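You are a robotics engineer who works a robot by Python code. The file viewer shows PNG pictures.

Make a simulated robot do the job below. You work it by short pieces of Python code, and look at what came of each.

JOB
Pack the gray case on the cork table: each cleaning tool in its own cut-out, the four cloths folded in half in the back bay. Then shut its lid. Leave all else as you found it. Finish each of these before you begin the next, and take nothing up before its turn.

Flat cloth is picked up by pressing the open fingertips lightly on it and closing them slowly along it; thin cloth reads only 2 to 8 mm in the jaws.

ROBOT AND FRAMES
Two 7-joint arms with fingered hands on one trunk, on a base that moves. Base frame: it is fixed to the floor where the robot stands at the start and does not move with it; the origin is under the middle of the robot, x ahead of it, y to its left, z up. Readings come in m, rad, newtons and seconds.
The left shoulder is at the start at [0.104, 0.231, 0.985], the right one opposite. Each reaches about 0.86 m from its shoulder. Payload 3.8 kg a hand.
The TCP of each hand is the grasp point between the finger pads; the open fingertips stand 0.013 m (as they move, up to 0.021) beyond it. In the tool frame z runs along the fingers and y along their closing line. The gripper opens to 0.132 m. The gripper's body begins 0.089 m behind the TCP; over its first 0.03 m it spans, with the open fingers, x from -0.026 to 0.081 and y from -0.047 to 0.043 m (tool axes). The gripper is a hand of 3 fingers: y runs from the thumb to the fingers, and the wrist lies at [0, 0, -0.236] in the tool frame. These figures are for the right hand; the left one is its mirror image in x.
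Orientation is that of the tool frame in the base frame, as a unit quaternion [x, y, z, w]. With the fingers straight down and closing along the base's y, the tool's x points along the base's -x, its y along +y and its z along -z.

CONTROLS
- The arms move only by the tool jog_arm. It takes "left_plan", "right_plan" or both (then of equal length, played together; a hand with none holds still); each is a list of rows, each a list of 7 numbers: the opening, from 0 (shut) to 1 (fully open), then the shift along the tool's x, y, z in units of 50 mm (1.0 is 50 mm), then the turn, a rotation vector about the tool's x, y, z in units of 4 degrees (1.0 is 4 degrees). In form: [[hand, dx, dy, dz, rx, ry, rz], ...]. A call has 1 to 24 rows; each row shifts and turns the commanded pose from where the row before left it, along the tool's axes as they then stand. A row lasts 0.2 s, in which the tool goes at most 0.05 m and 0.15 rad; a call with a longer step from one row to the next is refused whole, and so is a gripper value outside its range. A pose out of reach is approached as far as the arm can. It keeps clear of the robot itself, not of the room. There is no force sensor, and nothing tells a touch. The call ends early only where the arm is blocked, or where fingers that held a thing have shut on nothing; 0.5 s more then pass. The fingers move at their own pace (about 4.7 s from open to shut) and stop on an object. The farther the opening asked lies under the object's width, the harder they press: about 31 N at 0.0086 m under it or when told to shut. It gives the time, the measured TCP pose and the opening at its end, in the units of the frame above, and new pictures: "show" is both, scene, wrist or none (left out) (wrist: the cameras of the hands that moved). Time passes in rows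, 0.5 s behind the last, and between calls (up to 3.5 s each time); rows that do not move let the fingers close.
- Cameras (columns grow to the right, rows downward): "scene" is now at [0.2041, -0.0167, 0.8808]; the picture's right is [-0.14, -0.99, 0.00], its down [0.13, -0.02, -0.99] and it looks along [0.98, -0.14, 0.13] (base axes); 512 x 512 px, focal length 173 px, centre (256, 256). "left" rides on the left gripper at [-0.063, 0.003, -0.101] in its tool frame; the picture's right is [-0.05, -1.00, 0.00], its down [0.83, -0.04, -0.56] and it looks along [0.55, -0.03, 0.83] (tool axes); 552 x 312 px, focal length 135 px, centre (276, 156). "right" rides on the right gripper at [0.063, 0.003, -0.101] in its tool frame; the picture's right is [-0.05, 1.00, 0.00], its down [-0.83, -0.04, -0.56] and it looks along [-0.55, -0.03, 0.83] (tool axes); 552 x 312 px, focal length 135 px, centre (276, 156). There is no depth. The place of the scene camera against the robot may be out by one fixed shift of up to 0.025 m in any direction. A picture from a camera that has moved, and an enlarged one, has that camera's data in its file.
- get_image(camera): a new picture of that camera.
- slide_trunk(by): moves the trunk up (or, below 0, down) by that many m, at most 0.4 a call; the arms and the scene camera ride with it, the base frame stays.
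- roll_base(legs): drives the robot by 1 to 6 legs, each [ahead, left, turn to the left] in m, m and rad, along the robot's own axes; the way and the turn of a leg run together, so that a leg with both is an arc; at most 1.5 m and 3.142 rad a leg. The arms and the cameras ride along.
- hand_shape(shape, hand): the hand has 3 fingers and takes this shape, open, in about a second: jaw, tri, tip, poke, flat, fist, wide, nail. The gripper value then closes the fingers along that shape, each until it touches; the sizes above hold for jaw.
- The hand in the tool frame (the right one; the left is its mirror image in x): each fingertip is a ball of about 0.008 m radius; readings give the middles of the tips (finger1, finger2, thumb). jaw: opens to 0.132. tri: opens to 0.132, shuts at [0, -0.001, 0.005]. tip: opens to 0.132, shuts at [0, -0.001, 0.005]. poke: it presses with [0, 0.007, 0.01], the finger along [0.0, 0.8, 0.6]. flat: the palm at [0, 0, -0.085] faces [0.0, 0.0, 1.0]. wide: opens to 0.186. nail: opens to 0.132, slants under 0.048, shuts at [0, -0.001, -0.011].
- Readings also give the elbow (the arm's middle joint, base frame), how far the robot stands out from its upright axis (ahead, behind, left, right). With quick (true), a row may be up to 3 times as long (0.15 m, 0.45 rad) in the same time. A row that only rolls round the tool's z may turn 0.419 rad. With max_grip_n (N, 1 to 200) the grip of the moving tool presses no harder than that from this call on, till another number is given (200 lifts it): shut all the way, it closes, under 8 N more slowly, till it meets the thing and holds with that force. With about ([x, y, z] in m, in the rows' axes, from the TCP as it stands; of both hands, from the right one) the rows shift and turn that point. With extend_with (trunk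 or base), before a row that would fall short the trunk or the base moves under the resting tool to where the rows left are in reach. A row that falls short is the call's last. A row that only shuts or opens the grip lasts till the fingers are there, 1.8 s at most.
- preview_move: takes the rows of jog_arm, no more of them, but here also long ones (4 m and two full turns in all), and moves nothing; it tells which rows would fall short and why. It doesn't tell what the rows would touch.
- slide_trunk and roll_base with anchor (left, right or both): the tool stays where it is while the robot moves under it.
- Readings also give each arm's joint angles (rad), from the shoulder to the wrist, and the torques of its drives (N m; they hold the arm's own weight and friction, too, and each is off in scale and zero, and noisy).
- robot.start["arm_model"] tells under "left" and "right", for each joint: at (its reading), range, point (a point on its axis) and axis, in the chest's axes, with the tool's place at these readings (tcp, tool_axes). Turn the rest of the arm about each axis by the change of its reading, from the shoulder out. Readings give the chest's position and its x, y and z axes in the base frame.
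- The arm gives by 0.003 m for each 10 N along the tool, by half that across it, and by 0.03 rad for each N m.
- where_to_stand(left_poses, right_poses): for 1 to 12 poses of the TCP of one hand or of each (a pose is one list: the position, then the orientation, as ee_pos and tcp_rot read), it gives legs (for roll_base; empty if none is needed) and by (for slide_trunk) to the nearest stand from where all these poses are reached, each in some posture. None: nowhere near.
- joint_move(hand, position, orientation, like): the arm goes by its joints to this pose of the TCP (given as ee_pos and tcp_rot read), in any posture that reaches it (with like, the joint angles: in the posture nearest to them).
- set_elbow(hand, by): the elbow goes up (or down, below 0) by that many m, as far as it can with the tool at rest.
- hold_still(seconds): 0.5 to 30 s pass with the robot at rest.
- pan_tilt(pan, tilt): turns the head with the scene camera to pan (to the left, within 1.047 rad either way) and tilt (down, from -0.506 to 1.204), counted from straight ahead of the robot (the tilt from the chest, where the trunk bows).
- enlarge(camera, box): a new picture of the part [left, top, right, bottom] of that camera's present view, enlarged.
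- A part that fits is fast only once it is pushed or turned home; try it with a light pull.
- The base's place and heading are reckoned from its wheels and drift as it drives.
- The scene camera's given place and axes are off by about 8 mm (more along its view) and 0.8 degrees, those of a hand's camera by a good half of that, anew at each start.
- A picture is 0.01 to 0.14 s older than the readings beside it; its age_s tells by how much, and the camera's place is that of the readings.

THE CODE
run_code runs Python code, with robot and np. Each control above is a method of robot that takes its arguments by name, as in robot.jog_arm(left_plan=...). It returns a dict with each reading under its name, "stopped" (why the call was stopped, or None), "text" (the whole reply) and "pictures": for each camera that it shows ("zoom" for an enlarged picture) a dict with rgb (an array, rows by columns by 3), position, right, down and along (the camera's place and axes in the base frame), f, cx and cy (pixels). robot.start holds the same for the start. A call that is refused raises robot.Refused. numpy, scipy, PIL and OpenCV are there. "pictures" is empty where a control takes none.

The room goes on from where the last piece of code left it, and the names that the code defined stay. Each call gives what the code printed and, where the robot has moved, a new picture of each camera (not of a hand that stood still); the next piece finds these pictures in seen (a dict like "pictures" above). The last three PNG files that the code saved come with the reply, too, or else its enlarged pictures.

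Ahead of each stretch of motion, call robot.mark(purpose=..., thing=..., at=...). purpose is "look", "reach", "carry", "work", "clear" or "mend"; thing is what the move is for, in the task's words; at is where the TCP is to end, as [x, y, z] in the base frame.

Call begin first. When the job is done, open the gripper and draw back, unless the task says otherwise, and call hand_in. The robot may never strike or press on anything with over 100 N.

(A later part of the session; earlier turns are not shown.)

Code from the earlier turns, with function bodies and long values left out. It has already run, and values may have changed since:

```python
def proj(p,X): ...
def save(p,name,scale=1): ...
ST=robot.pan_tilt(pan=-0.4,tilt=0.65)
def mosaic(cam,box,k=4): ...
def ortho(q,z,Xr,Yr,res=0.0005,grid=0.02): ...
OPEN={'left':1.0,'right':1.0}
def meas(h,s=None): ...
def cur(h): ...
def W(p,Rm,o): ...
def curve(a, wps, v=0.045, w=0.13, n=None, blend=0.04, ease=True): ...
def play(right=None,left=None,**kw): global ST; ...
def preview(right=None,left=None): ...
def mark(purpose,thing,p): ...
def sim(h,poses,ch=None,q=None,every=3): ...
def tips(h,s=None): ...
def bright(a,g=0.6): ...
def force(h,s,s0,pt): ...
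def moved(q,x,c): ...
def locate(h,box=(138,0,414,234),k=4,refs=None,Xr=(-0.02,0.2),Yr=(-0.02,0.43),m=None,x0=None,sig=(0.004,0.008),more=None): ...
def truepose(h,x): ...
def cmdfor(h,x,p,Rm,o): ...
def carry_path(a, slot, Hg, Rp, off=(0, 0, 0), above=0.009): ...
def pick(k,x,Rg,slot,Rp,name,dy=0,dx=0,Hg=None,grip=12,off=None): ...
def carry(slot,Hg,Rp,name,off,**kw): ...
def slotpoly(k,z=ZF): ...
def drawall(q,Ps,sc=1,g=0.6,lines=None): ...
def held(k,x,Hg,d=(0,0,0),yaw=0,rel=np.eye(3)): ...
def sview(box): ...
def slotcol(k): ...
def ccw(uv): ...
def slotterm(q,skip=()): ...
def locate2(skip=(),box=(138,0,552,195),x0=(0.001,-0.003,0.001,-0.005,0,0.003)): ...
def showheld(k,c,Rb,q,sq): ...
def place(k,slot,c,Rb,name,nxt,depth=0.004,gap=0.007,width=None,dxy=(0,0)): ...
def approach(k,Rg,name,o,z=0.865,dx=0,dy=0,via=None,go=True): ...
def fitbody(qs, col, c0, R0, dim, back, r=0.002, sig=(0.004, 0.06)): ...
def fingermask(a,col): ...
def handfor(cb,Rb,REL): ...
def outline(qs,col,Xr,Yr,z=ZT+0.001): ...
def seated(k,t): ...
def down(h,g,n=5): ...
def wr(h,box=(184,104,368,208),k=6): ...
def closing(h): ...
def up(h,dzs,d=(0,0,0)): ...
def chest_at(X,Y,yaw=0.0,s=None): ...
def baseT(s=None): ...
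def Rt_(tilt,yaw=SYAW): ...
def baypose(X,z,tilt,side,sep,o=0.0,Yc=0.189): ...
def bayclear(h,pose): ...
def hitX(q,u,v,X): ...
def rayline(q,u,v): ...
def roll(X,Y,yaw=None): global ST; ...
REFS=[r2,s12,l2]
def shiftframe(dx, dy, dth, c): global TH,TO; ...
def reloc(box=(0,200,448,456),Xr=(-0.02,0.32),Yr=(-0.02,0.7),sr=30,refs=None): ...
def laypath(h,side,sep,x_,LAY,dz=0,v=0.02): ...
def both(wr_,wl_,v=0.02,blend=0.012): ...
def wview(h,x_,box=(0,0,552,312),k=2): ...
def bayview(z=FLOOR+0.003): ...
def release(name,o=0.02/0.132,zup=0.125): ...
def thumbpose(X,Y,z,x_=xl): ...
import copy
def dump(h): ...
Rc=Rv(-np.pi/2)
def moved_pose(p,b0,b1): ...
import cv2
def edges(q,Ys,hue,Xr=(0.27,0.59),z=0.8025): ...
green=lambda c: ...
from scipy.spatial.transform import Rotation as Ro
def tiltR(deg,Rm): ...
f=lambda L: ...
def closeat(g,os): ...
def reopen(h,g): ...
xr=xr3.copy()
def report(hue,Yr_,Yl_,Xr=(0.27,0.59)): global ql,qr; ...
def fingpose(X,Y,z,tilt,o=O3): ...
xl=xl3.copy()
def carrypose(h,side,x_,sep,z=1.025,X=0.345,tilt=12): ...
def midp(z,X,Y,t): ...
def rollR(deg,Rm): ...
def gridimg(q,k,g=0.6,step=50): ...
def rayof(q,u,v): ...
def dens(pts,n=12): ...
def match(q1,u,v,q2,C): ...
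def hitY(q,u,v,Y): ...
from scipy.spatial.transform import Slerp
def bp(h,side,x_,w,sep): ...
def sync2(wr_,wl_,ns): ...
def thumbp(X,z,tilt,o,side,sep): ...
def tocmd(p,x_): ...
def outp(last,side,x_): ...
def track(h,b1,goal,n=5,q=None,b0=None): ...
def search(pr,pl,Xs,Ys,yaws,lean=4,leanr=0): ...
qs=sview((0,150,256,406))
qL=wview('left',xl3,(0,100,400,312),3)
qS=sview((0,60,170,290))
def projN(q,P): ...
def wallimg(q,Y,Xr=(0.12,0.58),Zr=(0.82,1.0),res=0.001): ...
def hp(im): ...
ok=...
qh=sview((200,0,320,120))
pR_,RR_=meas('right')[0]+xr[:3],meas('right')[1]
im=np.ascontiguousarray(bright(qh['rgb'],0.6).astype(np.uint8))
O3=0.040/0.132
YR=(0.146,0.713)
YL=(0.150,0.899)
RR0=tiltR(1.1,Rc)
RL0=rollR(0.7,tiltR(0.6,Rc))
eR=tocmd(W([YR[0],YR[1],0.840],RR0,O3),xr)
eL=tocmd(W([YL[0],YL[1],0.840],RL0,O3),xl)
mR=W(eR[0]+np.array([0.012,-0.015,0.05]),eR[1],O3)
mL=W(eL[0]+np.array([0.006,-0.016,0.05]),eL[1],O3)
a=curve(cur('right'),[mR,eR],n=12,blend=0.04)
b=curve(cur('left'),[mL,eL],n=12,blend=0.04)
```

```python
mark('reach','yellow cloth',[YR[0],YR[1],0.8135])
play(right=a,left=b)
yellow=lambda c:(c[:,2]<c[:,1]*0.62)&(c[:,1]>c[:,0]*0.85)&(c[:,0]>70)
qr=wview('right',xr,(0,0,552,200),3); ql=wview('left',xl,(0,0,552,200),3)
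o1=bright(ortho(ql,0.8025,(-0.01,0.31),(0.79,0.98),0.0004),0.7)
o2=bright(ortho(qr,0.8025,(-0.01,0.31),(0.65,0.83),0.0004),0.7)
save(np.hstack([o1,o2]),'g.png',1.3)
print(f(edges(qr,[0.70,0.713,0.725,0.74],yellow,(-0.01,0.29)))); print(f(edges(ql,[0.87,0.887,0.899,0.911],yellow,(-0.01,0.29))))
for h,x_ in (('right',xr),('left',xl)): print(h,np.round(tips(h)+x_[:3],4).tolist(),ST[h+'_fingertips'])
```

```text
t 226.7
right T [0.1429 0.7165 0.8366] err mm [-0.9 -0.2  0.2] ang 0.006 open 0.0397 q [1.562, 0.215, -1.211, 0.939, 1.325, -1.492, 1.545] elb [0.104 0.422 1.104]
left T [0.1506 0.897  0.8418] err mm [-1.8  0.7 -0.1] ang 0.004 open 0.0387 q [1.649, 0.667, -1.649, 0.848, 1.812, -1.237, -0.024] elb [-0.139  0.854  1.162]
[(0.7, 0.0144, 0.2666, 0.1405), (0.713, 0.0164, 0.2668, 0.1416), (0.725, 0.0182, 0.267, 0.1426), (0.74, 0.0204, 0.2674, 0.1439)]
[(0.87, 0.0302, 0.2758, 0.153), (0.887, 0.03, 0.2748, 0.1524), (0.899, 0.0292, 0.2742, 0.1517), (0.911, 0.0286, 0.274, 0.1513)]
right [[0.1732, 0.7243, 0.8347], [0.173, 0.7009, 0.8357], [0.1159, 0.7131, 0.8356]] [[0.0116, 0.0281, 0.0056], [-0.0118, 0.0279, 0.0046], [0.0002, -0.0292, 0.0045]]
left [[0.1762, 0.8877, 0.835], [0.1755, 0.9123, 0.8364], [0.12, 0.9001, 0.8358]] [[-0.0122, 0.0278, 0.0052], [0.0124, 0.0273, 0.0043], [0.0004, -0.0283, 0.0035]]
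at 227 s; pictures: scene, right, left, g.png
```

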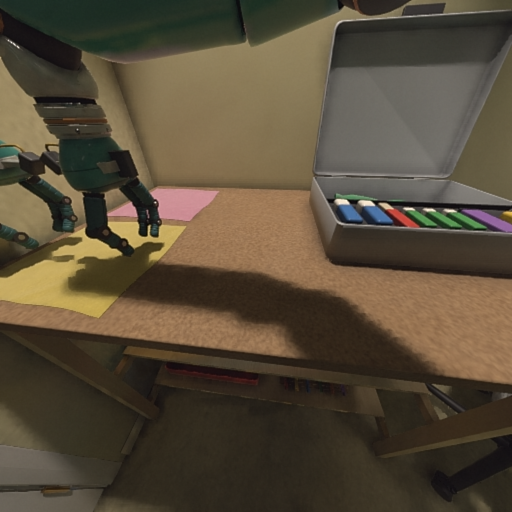

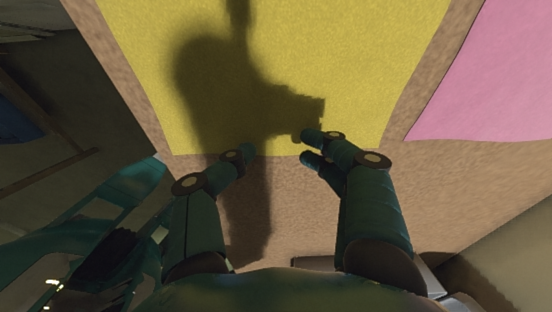

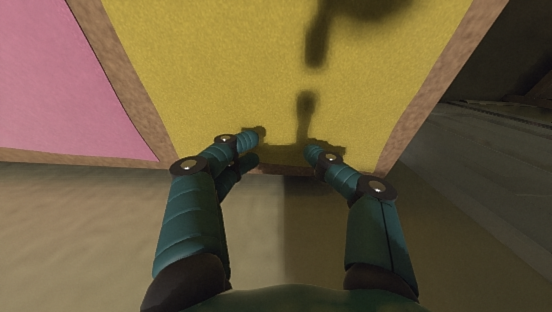

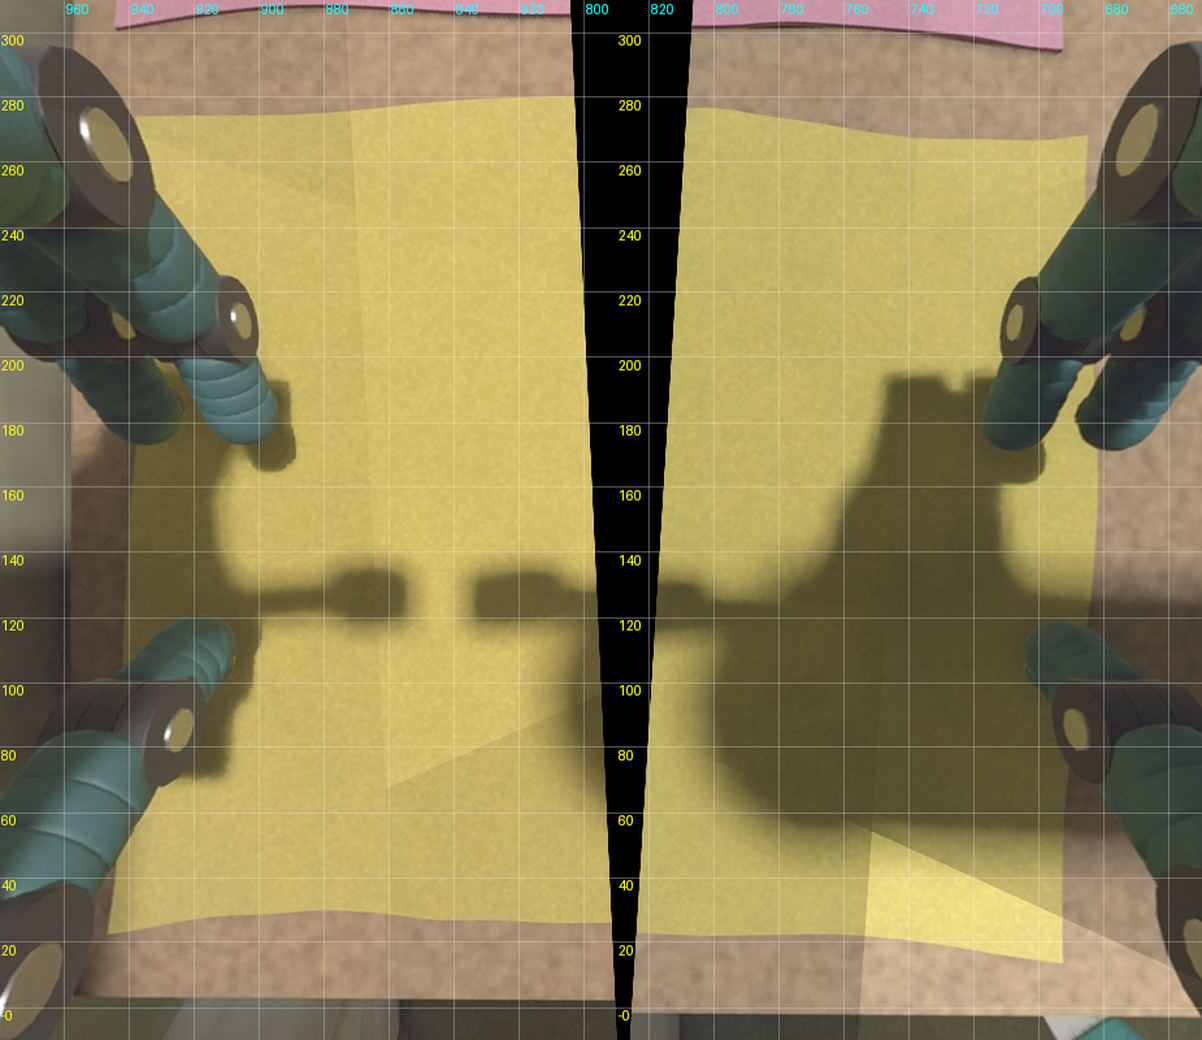

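```python
xr3,qr=locate('right',box=(0,0,552,260),k=3,refs=REFS,Xr=(0.0,0.45),Yr=(0.50,0.83),x0=xr)
xl3,ql=locate('left',box=(0,0,552,200),k=3,refs=REFS+[qr,qs],Xr=(0.0,0.32),Yr=(0.78,0.96),x0=xl)
print(xr3,xl3)
```

```text
locate right n 95 inl 83 med px 0.71 true-told mm [ 4.1 -5.2  3.6] mrad [ -0.2 -16.4   2.4]
locate left n 265 inl 100 med px 2.52 true-told mm [-2.  -3.8 -2.4] mrad [ -3.6  27.7 -14.2]
[ 0.0041 -0.0052  0.0036 -0.0002 -0.0164  0.0024] [-0.002  -0.0038 -0.0024 -0.0036  0.0277 -0.0142]
at 227 s; pictures: 1203_zoom.png, 1204_zoom.png, 1205_zoom.png
```

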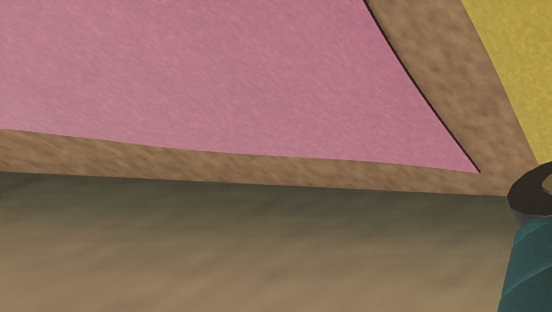

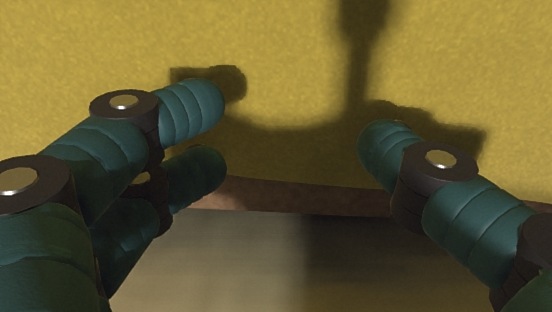

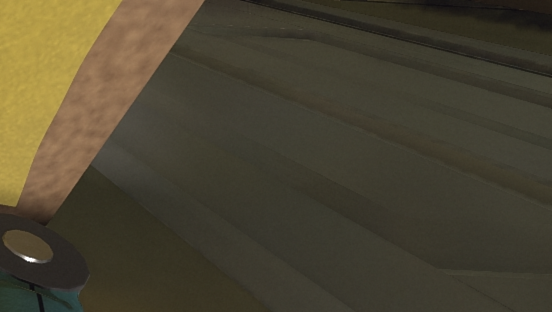

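```python
mL_=mosaic('left',(0,0,552,200),3)
for i,rf in enumerate(REFS+[qs,qL]):
    print(i,end=' ')
    try: locate('left',m=mL_,refs=[rf],Xr=(0.0,0.32),Yr=(0.78,0.96),x0=xl)
    except Exception as e: print('err',e)
```

```text
0 locate left n 43 inl 42 med px 0.70 true-told mm [-3.8 -2.4 -1.3] mrad [-3.8 11.4 -4.3]
1 few matches 0
2 locate left n 23 inl 23 med px 0.24 true-told mm [-5.  -2.2 -2.2] mrad [-0.   0.1 -4.1]
3 few matches 0
4 locate left n 216 inl 92 med px 2.23 true-told mm [-2.2 -3.5 -2.8] mrad [-13.2  26.5 -13.6]
5 few matches 0
at 227 s; pictures: 1209_zoom.png, 1210_zoom.png, 1211_zoom.png
```

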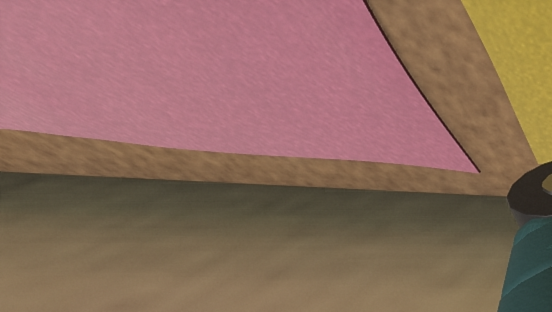

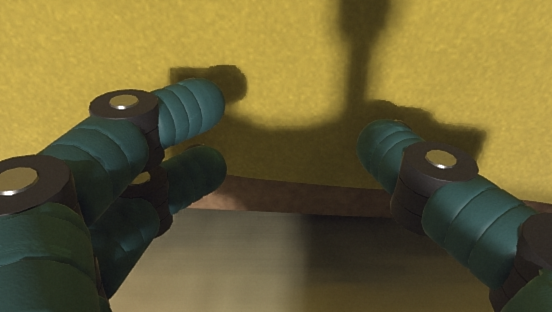

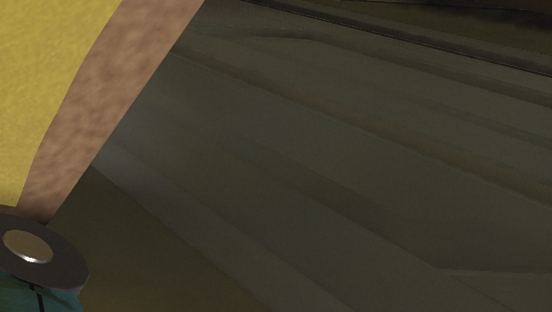

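```python
XLB=xl.copy(); XRB=xr.copy()   # offsets that hold at the bay stand
xr=xr3.copy(); xl=np.array([-0.0038,-0.0024,-0.0016,-0.0038,0.0114,-0.0043])
qr=wview('right',xr,(0,0,552,200),3); ql=wview('left',xl,(0,0,552,200),3)
er=f(edges(qr,[0.70,0.712,0.724],yellow,(-0.01,0.29))); el=f(edges(ql,[0.888,0.90,0.912],yellow,(-0.01,0.29)))
print(er,el)
YR=(np.mean([e[3] for e in er])+0.0004,0.712); YL=(np.mean([e[3] for e in el])+0.0004,0.900)
print(YR,YL)
def pinchpose(h,x_,XY,z,tilt,o,roll_=0):
    return tocmd(W([XY[0],XY[1],z],rollR(roll_,tiltR(tilt,Rc)),o/0.132),x_)
gr=pinchpose('right',xr,(YR[0]+0.0007,YR[1]),0.8122,1.1,0.040); gl=pinchpose('left',xl,(YL[0]+0.001,YL[1]),0.8118,0.6,0.040)
sA=copy.deepcopy({k:v for k,v in ST.items() if k!='pictures'})
mark('reach','yellow cloth',gr[0])
play(right=down('right',gr),left=down('left',gl))
def rep2(hue,Yr_,Yl_,Xr):
    global qr,ql
    for h,x_ in (('right',xr),('left',xl)):
        p,Rm=meas(h)[:2]; t=tips(h); t=p+x_[:3]+(t-p)@Ro.from_rotvec(x_[3:]).as_matrix().T
        print(h,'true tips',np.round(t,4).tolist(),'F',np.round(force(h,ST,sA,meas(h)[0]),1),'open',ST[h+'_opening'])
    qr=wview('right',xr,(0,0,552,200),3); ql=wview('left',xl,(0,0,552,200),3)
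    print(' R',f(edges(qr,Yr_,hue,Xr))); print(' L',f(edges(ql,Yl_,hue,Xr)))
rep2(yellow,[0.70,0.712,0.724],[0.888,0.90,0.912],(-0.01,0.29))
save(np.hstack([bright(ql['rgb'][250:600,560:1120],0.6),bright(qr['rgb'][250:600,560:1120],0.6)]),'z.png',1.5)
```

```text
[(0.7, 0.0172, 0.2692, 0.1432), (0.712, 0.019, 0.2696, 0.1443), (0.724, 0.021, 0.2698, 0.1454)] [(0.888, 0.0284, 0.2738, 0.1511), (0.9, 0.0278, 0.2736, 0.1507), (0.912, 0.027, 0.2736, 0.1503)]
(np.float64(0.1447), 0.712) (np.float64(0.1511), 0.9)
t 228.0
right T [0.1394 0.7172 0.8115] err mm [-1.9 -0.   2.9] ang 0.004 open 0.0406 q [1.525, 0.182, -1.22, 0.89, 1.302, -1.452, 1.522] elb [0.097 0.425 1.09 ]
left T [0.154  0.903  0.8166] err mm [-1.9  0.6  3.2] ang 0.010 open 0.0397 q [1.597, 0.586, -1.628, 0.686, 1.817, -1.239, -0.115] elb [-0.127  0.839  1.139]
right true tips [[0.1717, 0.7236, 0.81], [0.1715, 0.7002, 0.811], [0.1152, 0.7124, 0.8103]] F [-0.6  0.3 -8.7] open 0.0406
left true tips [[0.178, 0.8885, 0.8098], [0.1775, 0.9131, 0.8108], [0.1219, 0.9011, 0.8114]] F [-1.7 -0.5 -7.7] open 0.0397
 R [(0.7, 0.0172, 0.269, 0.1431), (0.712, 0.0188, 0.2696, 0.1442), (0.724, 0.0208, 0.2696, 0.1452)]
 L [(0.888, 0.0284, 0.2738, 0.1511), (0.9, 0.0278, 0.2736, 0.1507), (0.912, 0.0272, 0.2734, 0.1503)]
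at 228 s; pictures: scene, right, left, z.png
```

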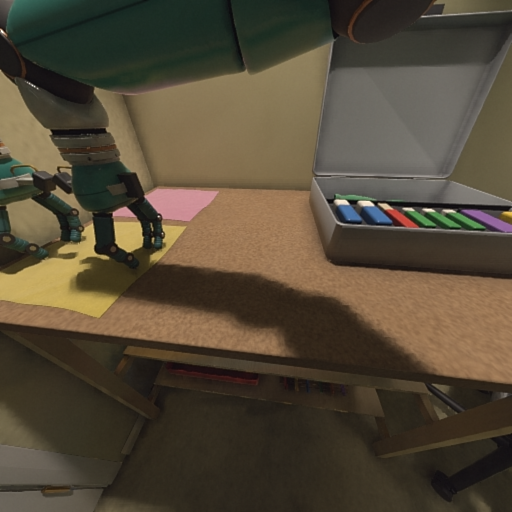

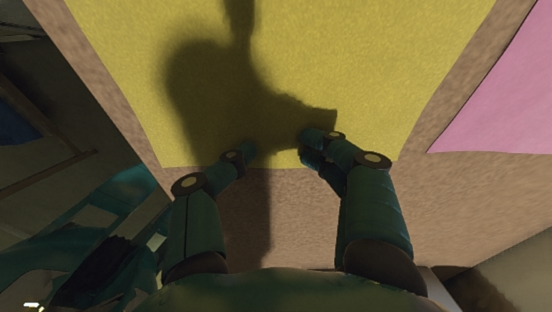

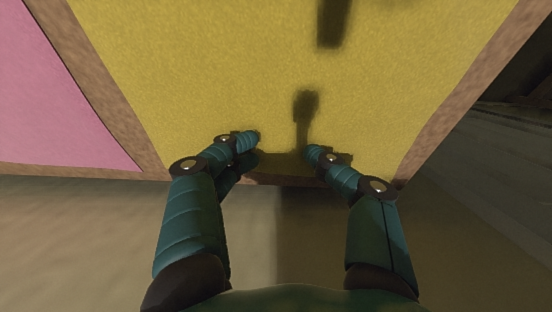

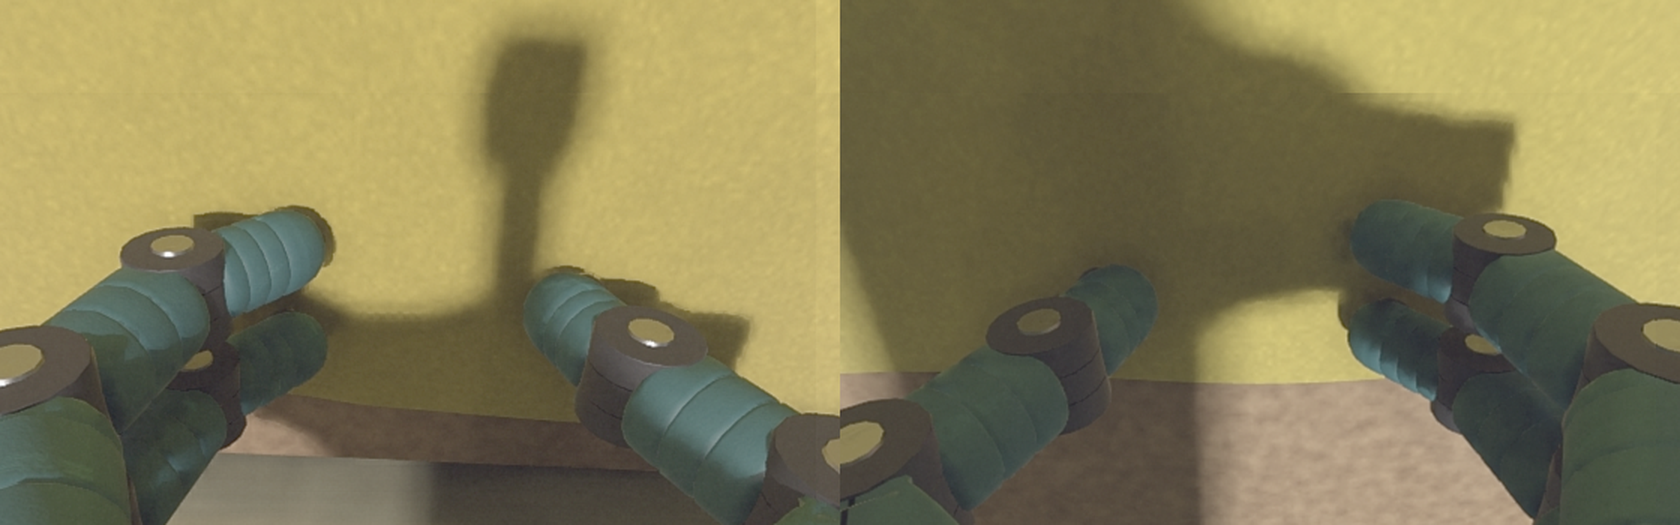

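```python
def cl(h,x_,XY,dx,z,sched): return [pinchpose(h,x_,(XY[0]+dx,XY[1]),z,t,o) for o,t in sched]
mark('work','yellow cloth: pinch the midline',gr[0])
play(right=cl('right',xr,YR,0.0007,0.8122,[(0.040,1.1),(0.035,1.2),(0.030,1.3),(0.030,1.3)]),left=cl('left',xl,YL,0.001,0.8118,[(0.040,1.5),(0.035,1.6),(0.030,1.7),(0.030,1.7)]))
rep2(yellow,[0.70,0.712,0.724],[0.888,0.90,0.912],(-0.01,0.29))
save(np.hstack([bright(ql['rgb'][150:600,500:1180],0.7),bright(qr['rgb'][150:600,500:1180],0.6)]),'z.png',1.3)
qs=sview((0,200,200,330)); save(bright(qs['rgb'],0.8),'s.png')
```

```text
STOPPED stopped in row 4 (left hand): the held thing left the tool; the commanded pose is now the measured one
right T [0.1403 0.7168 0.8102] err mm [-0.9 -0.3  1.6] ang 0.001 open 0.0112 q [1.527, 0.185, -1.223, 0.899, 1.297, -1.452, 1.529] elb [0.097 0.424 1.09 ]
left T [0.1561 0.9031 0.8174] err mm [0.2 0.7 4. ] ang 0.007 open 0.0314 q [1.599, 0.614, -1.623, 0.737, 1.81, -1.213, -0.094] elb [-0.133  0.845  1.141]
right true tips [[0.1555, 0.7234, 0.8104], [0.1546, 0.7001, 0.8094], [0.1339, 0.7117, 0.8109]] F [ 0.1  0.9 -1.8] open 0.0112
left true tips [[0.1773, 0.8883, 0.81], [0.1764, 0.9136, 0.81], [0.1269, 0.9007, 0.8111]] F [-1.9  0.4 -1.9] open 0.0314
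 R [(0.7, 0.0448, 0.2644, 0.1546), (0.712, 0.045, 0.2648, 0.1549), (0.724, 0.0452, 0.2654, 0.1553)]
 L [(0.888, 0.0342, 0.271, 0.1526), (0.9, 0.0324, 0.2708, 0.1516), (0.912, 0.0294, 0.2708, 0.1501)]
at 230 s; pictures: scene, right, left, z.png, s.png
```

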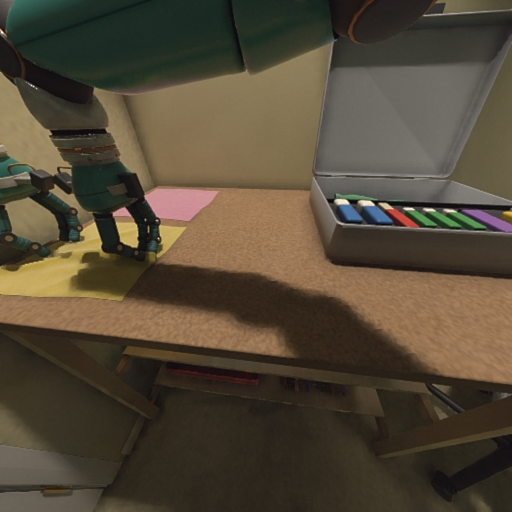

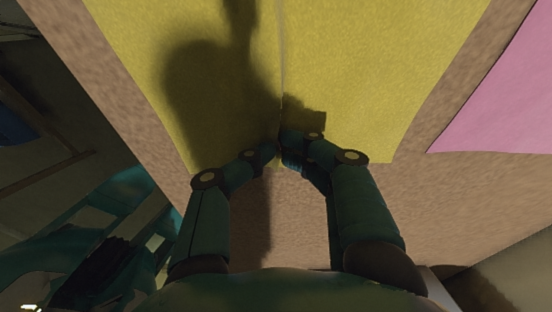

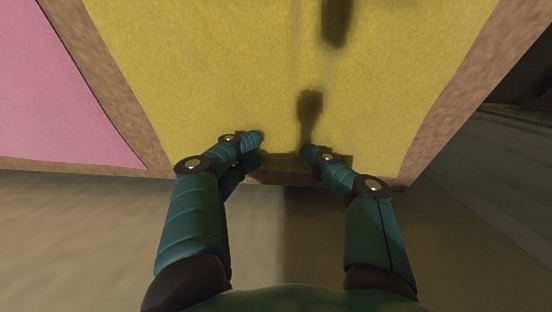

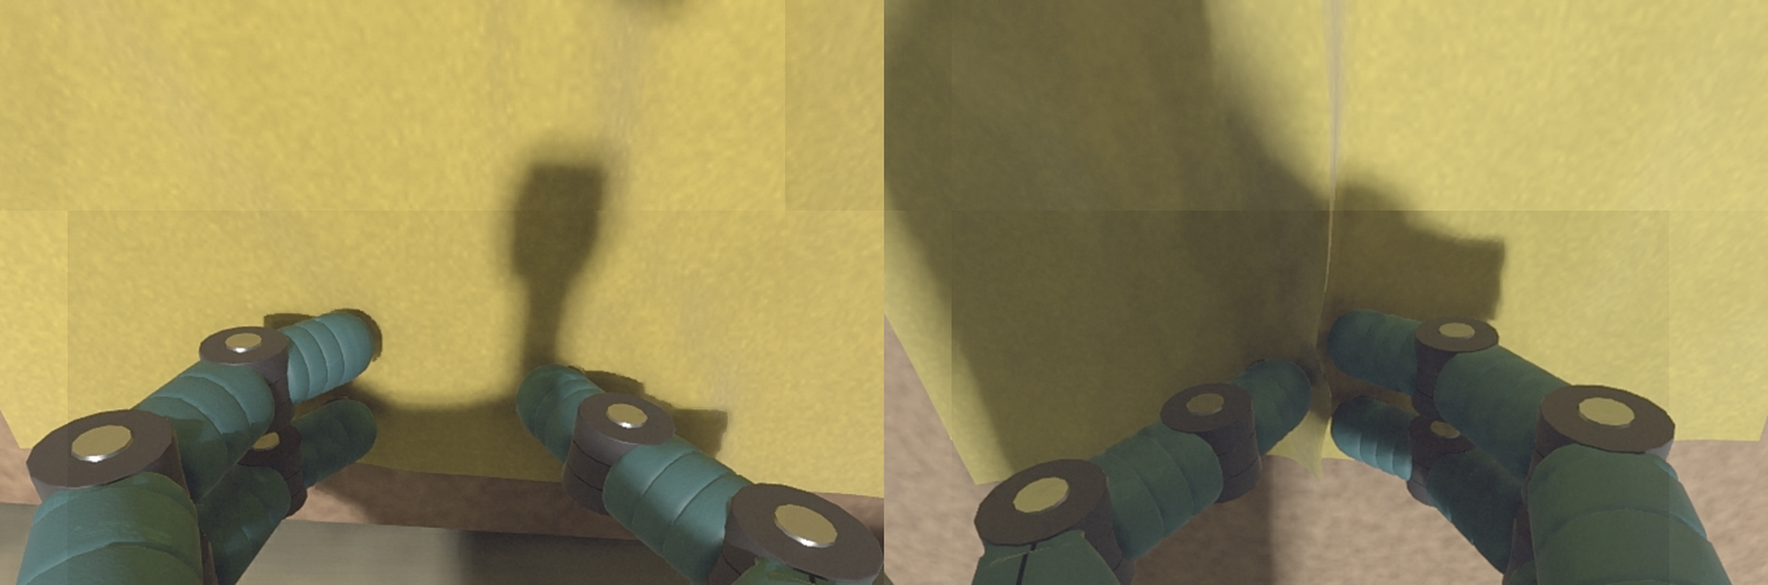

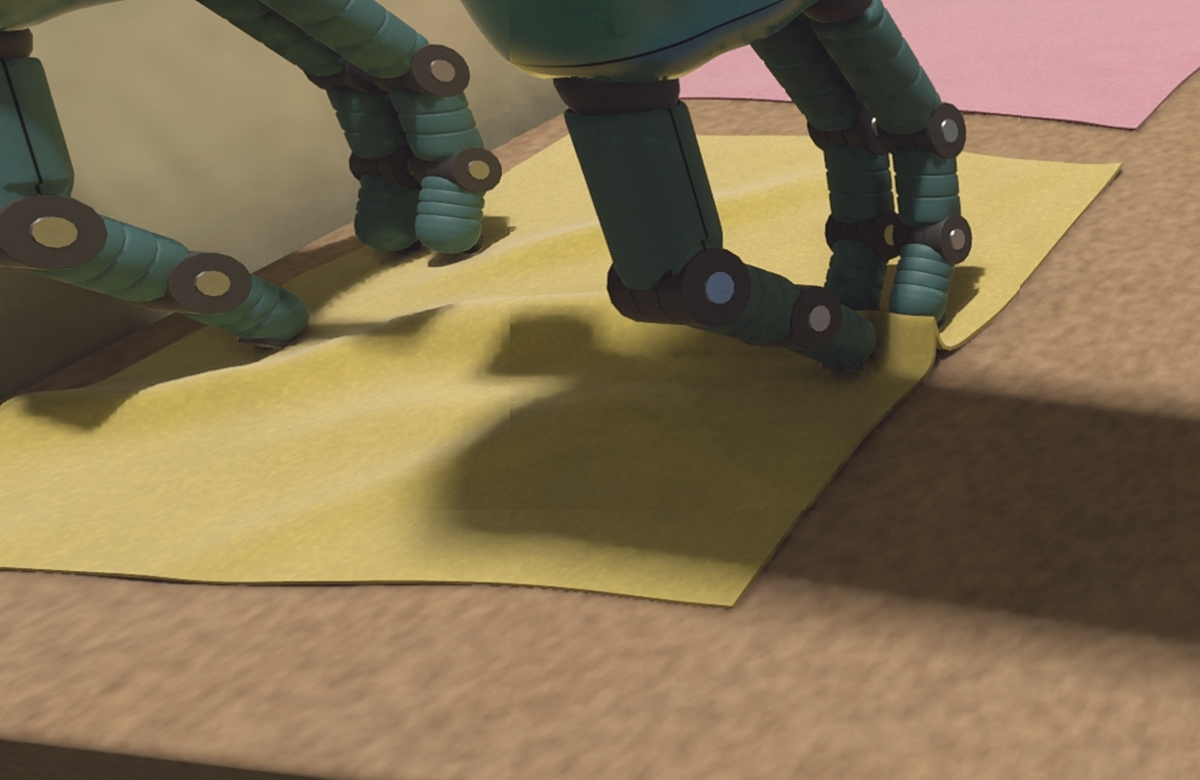

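```python
sch=[(0.031,1.6),(0,1.6),(0,1.7),(0,2.0),(0,2.8),(0,4.0),(0,5.5),(0,6.5),(0,6.5)]
pl=[pinchpose('left',xl,(YL[0]+0.0008,YL[1]),z,t,o) for (o,t),z in zip(sch,(0.8118,0.8118,0.8117,0.8116,0.8116,0.8116,0.8118,0.812,0.8121))]
print(OPEN)
mark('work','yellow cloth: pinch the midline',pl[-1][0])
play(left=pl)
rep2(yellow,[0.70,0.712,0.724],[0.888,0.90,0.912],(-0.01,0.29))
save(np.hstack([bright(ql['rgb'][150:600,500:1180],0.7),bright(qr['rgb'][150:600,500:1180],0.6)]),'z.png',1.3)
qs=sview((0,200,200,330)); save(bright(qs['rgb'],0.8),'s.png')
```

```text
{'left': 0.22727272727272727, 'right': 0.22727272727272727}
t 233.5
left T [0.1528 0.9038 0.8166] err mm [-2.9  1.4  2.9] ang 0.007 open 0.0 q [1.585, 0.717, -1.618, 0.92, 1.766, -1.101, -0.009] elb [-0.155  0.869  1.148]
right true tips [[0.1547, 0.7236, 0.8098], [0.1535, 0.7001, 0.8098], [0.131, 0.7123, 0.8119]] F [-0.3 -0.3 -3.1] open 0.0102
left true tips [[0.149, 0.8894, 0.8107], [0.1481, 0.913, 0.8093], [0.1453, 0.9014, 0.8102]] F [ 3.8  0.1 -8.9] open 0.0
 R [(0.7, 0.0378, 0.2644, 0.1511), (0.712, 0.0394, 0.265, 0.1522), (0.724, 0.041, 0.2654, 0.1532)]
 L [(0.888, 0.046, 0.2716, 0.1588), (0.9, 0.0454, 0.2714, 0.1584), (0.912, 0.0442, 0.2714, 0.1578)]
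at 234 s; pictures: scene, left, z.png, s.png
```

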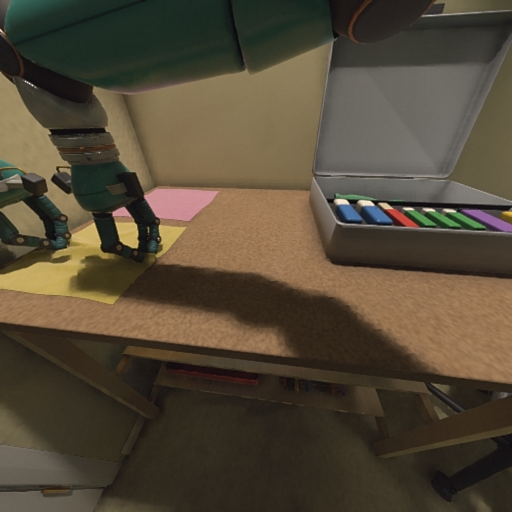

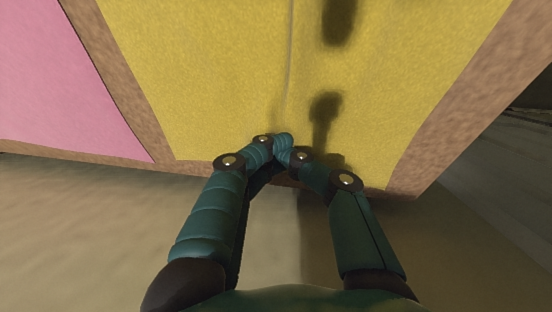

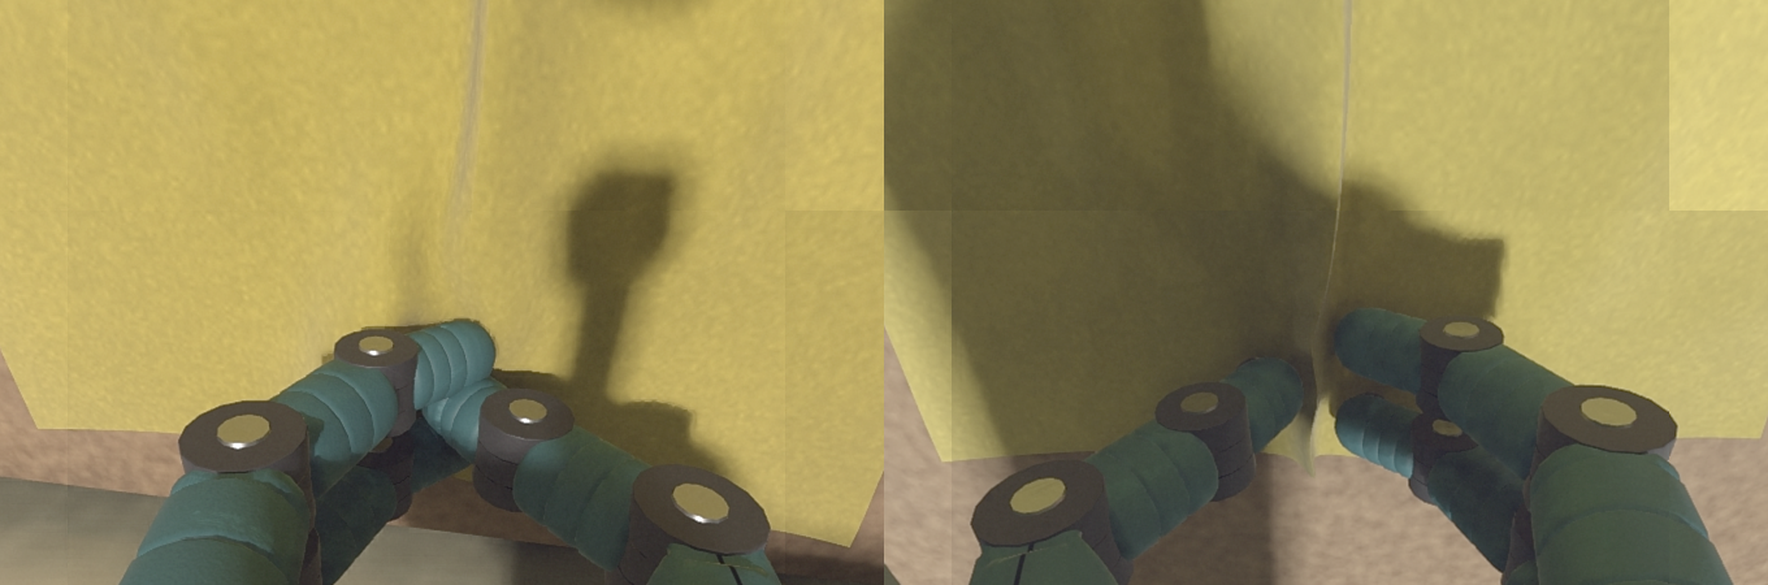

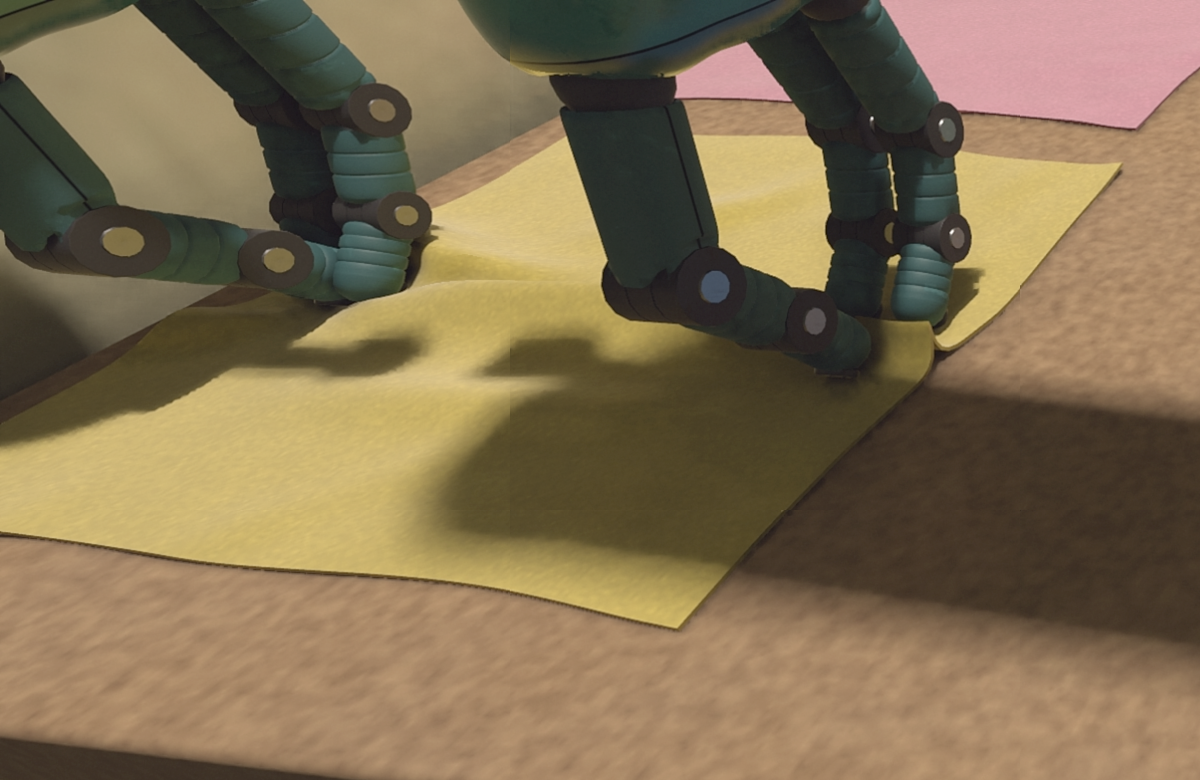

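```python
def reopen2(h,x_,XY,o,tilt,z=0.823):
    c=cur(h); g=pinchpose(h,x_,XY,z,tilt,o)
    m=meas(h)
    return [W(np.array([c[0][0],c[0][1],m[0][2]+0.004]),c[1],o/0.132)]+[W(c[0]+(g[0]-c[0])*s+np.array([0,0,(1-s)*(g[0][2]-c[0][2])]),Slerp([0,1],Ro.from_matrix([c[1],g[1]]))(s).as_matrix(),o/0.132) for s in (0.15,0.35,0.6,0.85,1,1)]
YR=(0.1565,0.712); YL=(0.1615,0.900)
mark('mend','yellow cloth: pinch the midline anew',[YR[0],YR[1],0.812])
play(right=reopen2('right',xr,YR,0.034,0),left=reopen2('left',xl,YL,0.034,0))
rep2(yellow,[0.70,0.712,0.724],[0.888,0.90,0.912],(-0.01,0.29))
o1=bright(ortho(ql,0.8025,(0.02,0.29),(0.79,0.96),0.0004),0.9)
o2=bright(ortho(qr,0.8025,(0.02,0.29),(0.66,0.83),0.0004),0.7)
save(np.hstack([o1,o2]),'g.png',1.6)
qs=sview((0,200,200,330)); save(bright(qs['rgb'],0.8),'s.png')
```

```text
t 235.9
right T [0.1526 0.7182 0.818 ] err mm [ 0.2  1.  -1.4] ang 0.003 open 0.0326 q [1.543, 0.175, -1.199, 0.826, 1.318, -1.464, 1.464] elb [0.095 0.428 1.095]
left T [0.1641 0.9025 0.8231] err mm [-1.2  0.1 -1.5] ang 0.001 open 0.0342 q [1.604, 0.539, -1.599, 0.593, 1.812, -1.274, -0.157] elb [-0.118  0.827  1.136]
right true tips [[0.1816, 0.7248, 0.8157], [0.1819, 0.7013, 0.8167], [0.1305, 0.7125, 0.8174]] F [-0.2  0.6  0.2] open 0.0326
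left true tips [[0.185, 0.8879, 0.8157], [0.1857, 0.9125, 0.8163], [0.1344, 0.9002, 0.8171]] F [-1.1 -0.2  1.9] open 0.0342
 R [(0.7, 0.038, 0.2642, 0.1511), (0.712, 0.0394, 0.2648, 0.1521), (0.724, 0.041, 0.2654, 0.1532)]
 L [(0.888, 0.0464, 0.2708, 0.1586), (0.9, 0.046, 0.2706, 0.1583), (0.912, 0.0448, 0.2706, 0.1577)]
at 236 s; pictures: scene, right, left, g.png, s.png
```

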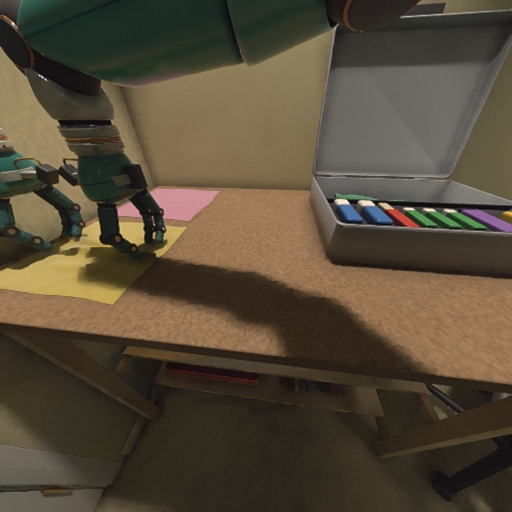

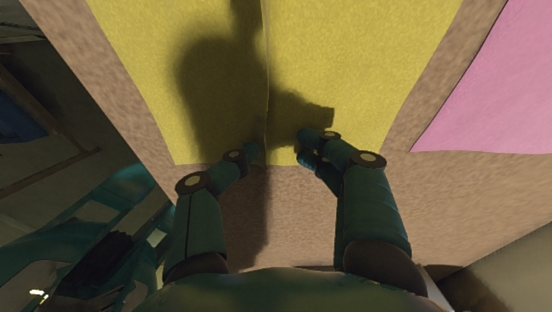

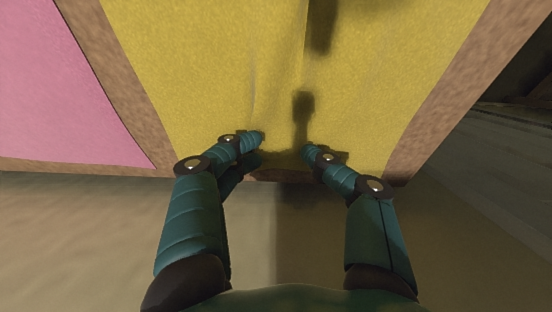

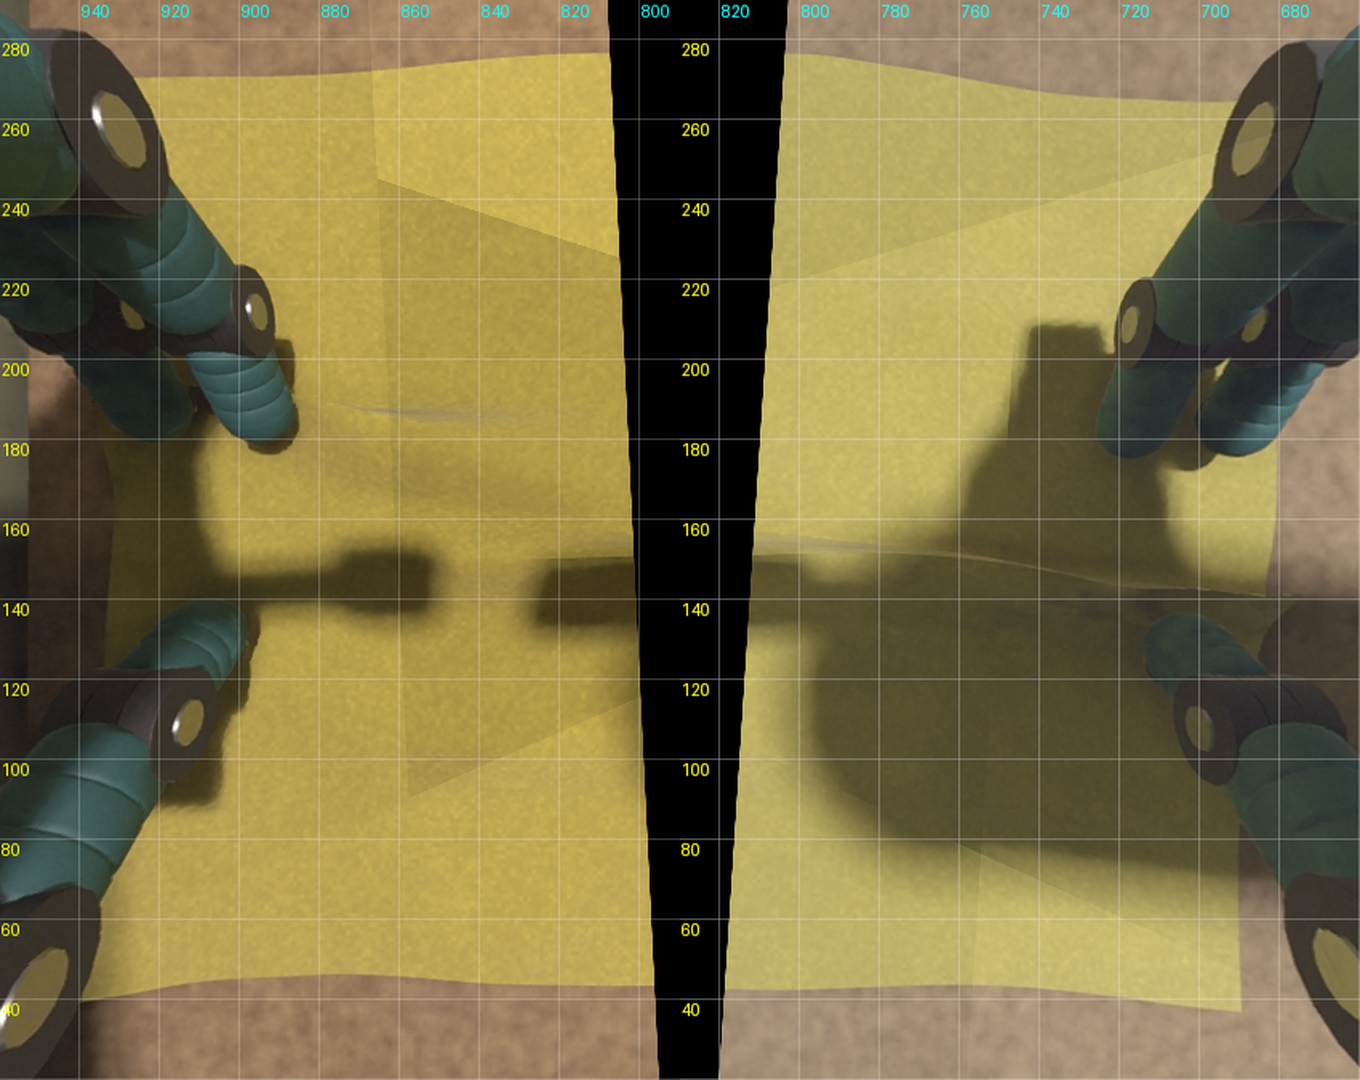

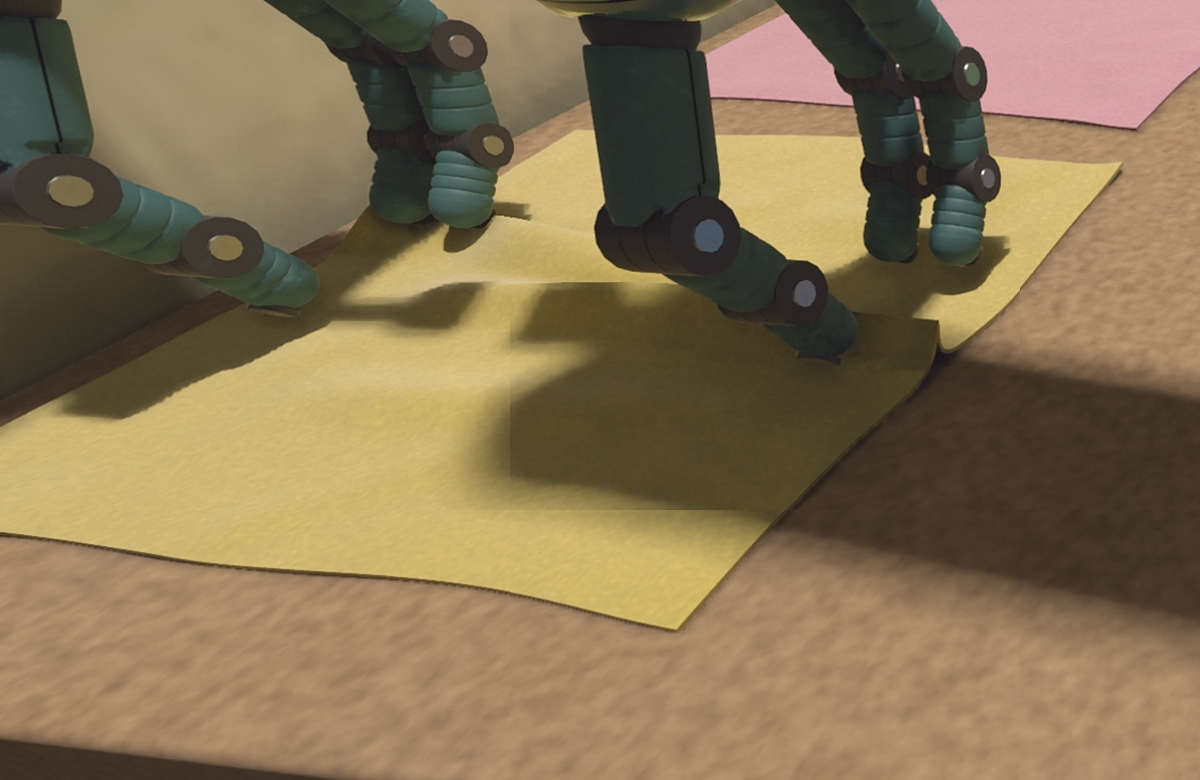

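```python
def land_close(h,x_,XY,o,tilt,zp,shift=-0.008,zend=None):
    zend=zend or zp-0.0008
    L=[pinchpose(h,x_,XY,z,tilt,o) for z in (0.8165,0.8125,zp,zp)]
    n=8
    L+=[pinchpose(h,x_,(XY[0]+shift*min(1,i/6),XY[1]),zp+(zend-zp)*min(1,i/6),tilt+0.8*min(1,i/7),0) for i in range(n)]
    return L
a=land_close('right',xr,(YR[0]+0.001,YR[1]),0.034,0.2,0.8105); b=land_close('left',xl,(YL[0]+0.001,YL[1]),0.034,0.3,0.8102)
mark('work','yellow cloth: pinch the midline',a[-1][0])
play(right=a,left=b)
rep2(yellow,[0.70,0.712,0.724],[0.888,0.90,0.912],(-0.01,0.29))
save(np.hstack([bright(ql['rgb'][150:600,500:1180],0.8),bright(qr['rgb'][150:600,500:1180],0.6)]),'z.png',1.3)
qs=sview((0,200,200,330)); save(bright(qs['rgb'],0.8),'s.png')
```

```text
STOPPED stopped in row 5 (right hand): the held thing left the tool; the commanded pose is now the measured one
right T [0.1532 0.718  0.8123] err mm [7.8 0.8 6.2] ang 0.016 open 0.0 q [1.538, 0.166, -1.199, 0.808, 1.311, -1.456, 1.454] elb [0.093 0.43  1.092]
left T [0.167  0.9033 0.8166] err mm [8.7 0.9 5.6] ang 0.008 open 0.0144 q [1.593, 0.527, -1.59, 0.572, 1.801, -1.257, -0.164] elb [-0.117  0.825  1.131]
right true tips [[0.1611, 0.7253, 0.8099], [0.1626, 0.7008, 0.8103], [0.1588, 0.7134, 0.8136]] F [ 0.   2.8 -7.3] open 0.0
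left true tips [[0.1602, 0.889, 0.8155], [0.1698, 0.9121, 0.8145], [0.1593, 0.901, 0.8186]] F [-1.1  0.9  1.9] open 0.0144
 R [(0.7, 0.213, 0.24, 0.2265), (0.712, 0.0382, 0.242, 0.1401), (0.724, 0.041, 0.2444, 0.1427)]
 L [(0.888, 0.0712, 0.2674, 0.1693), (0.9, 0.0724, 0.2684, 0.1704), (0.912, 0.074, 0.2694, 0.1717)]
at 239 s; pictures: scene, right, left, z.png, s.png
```

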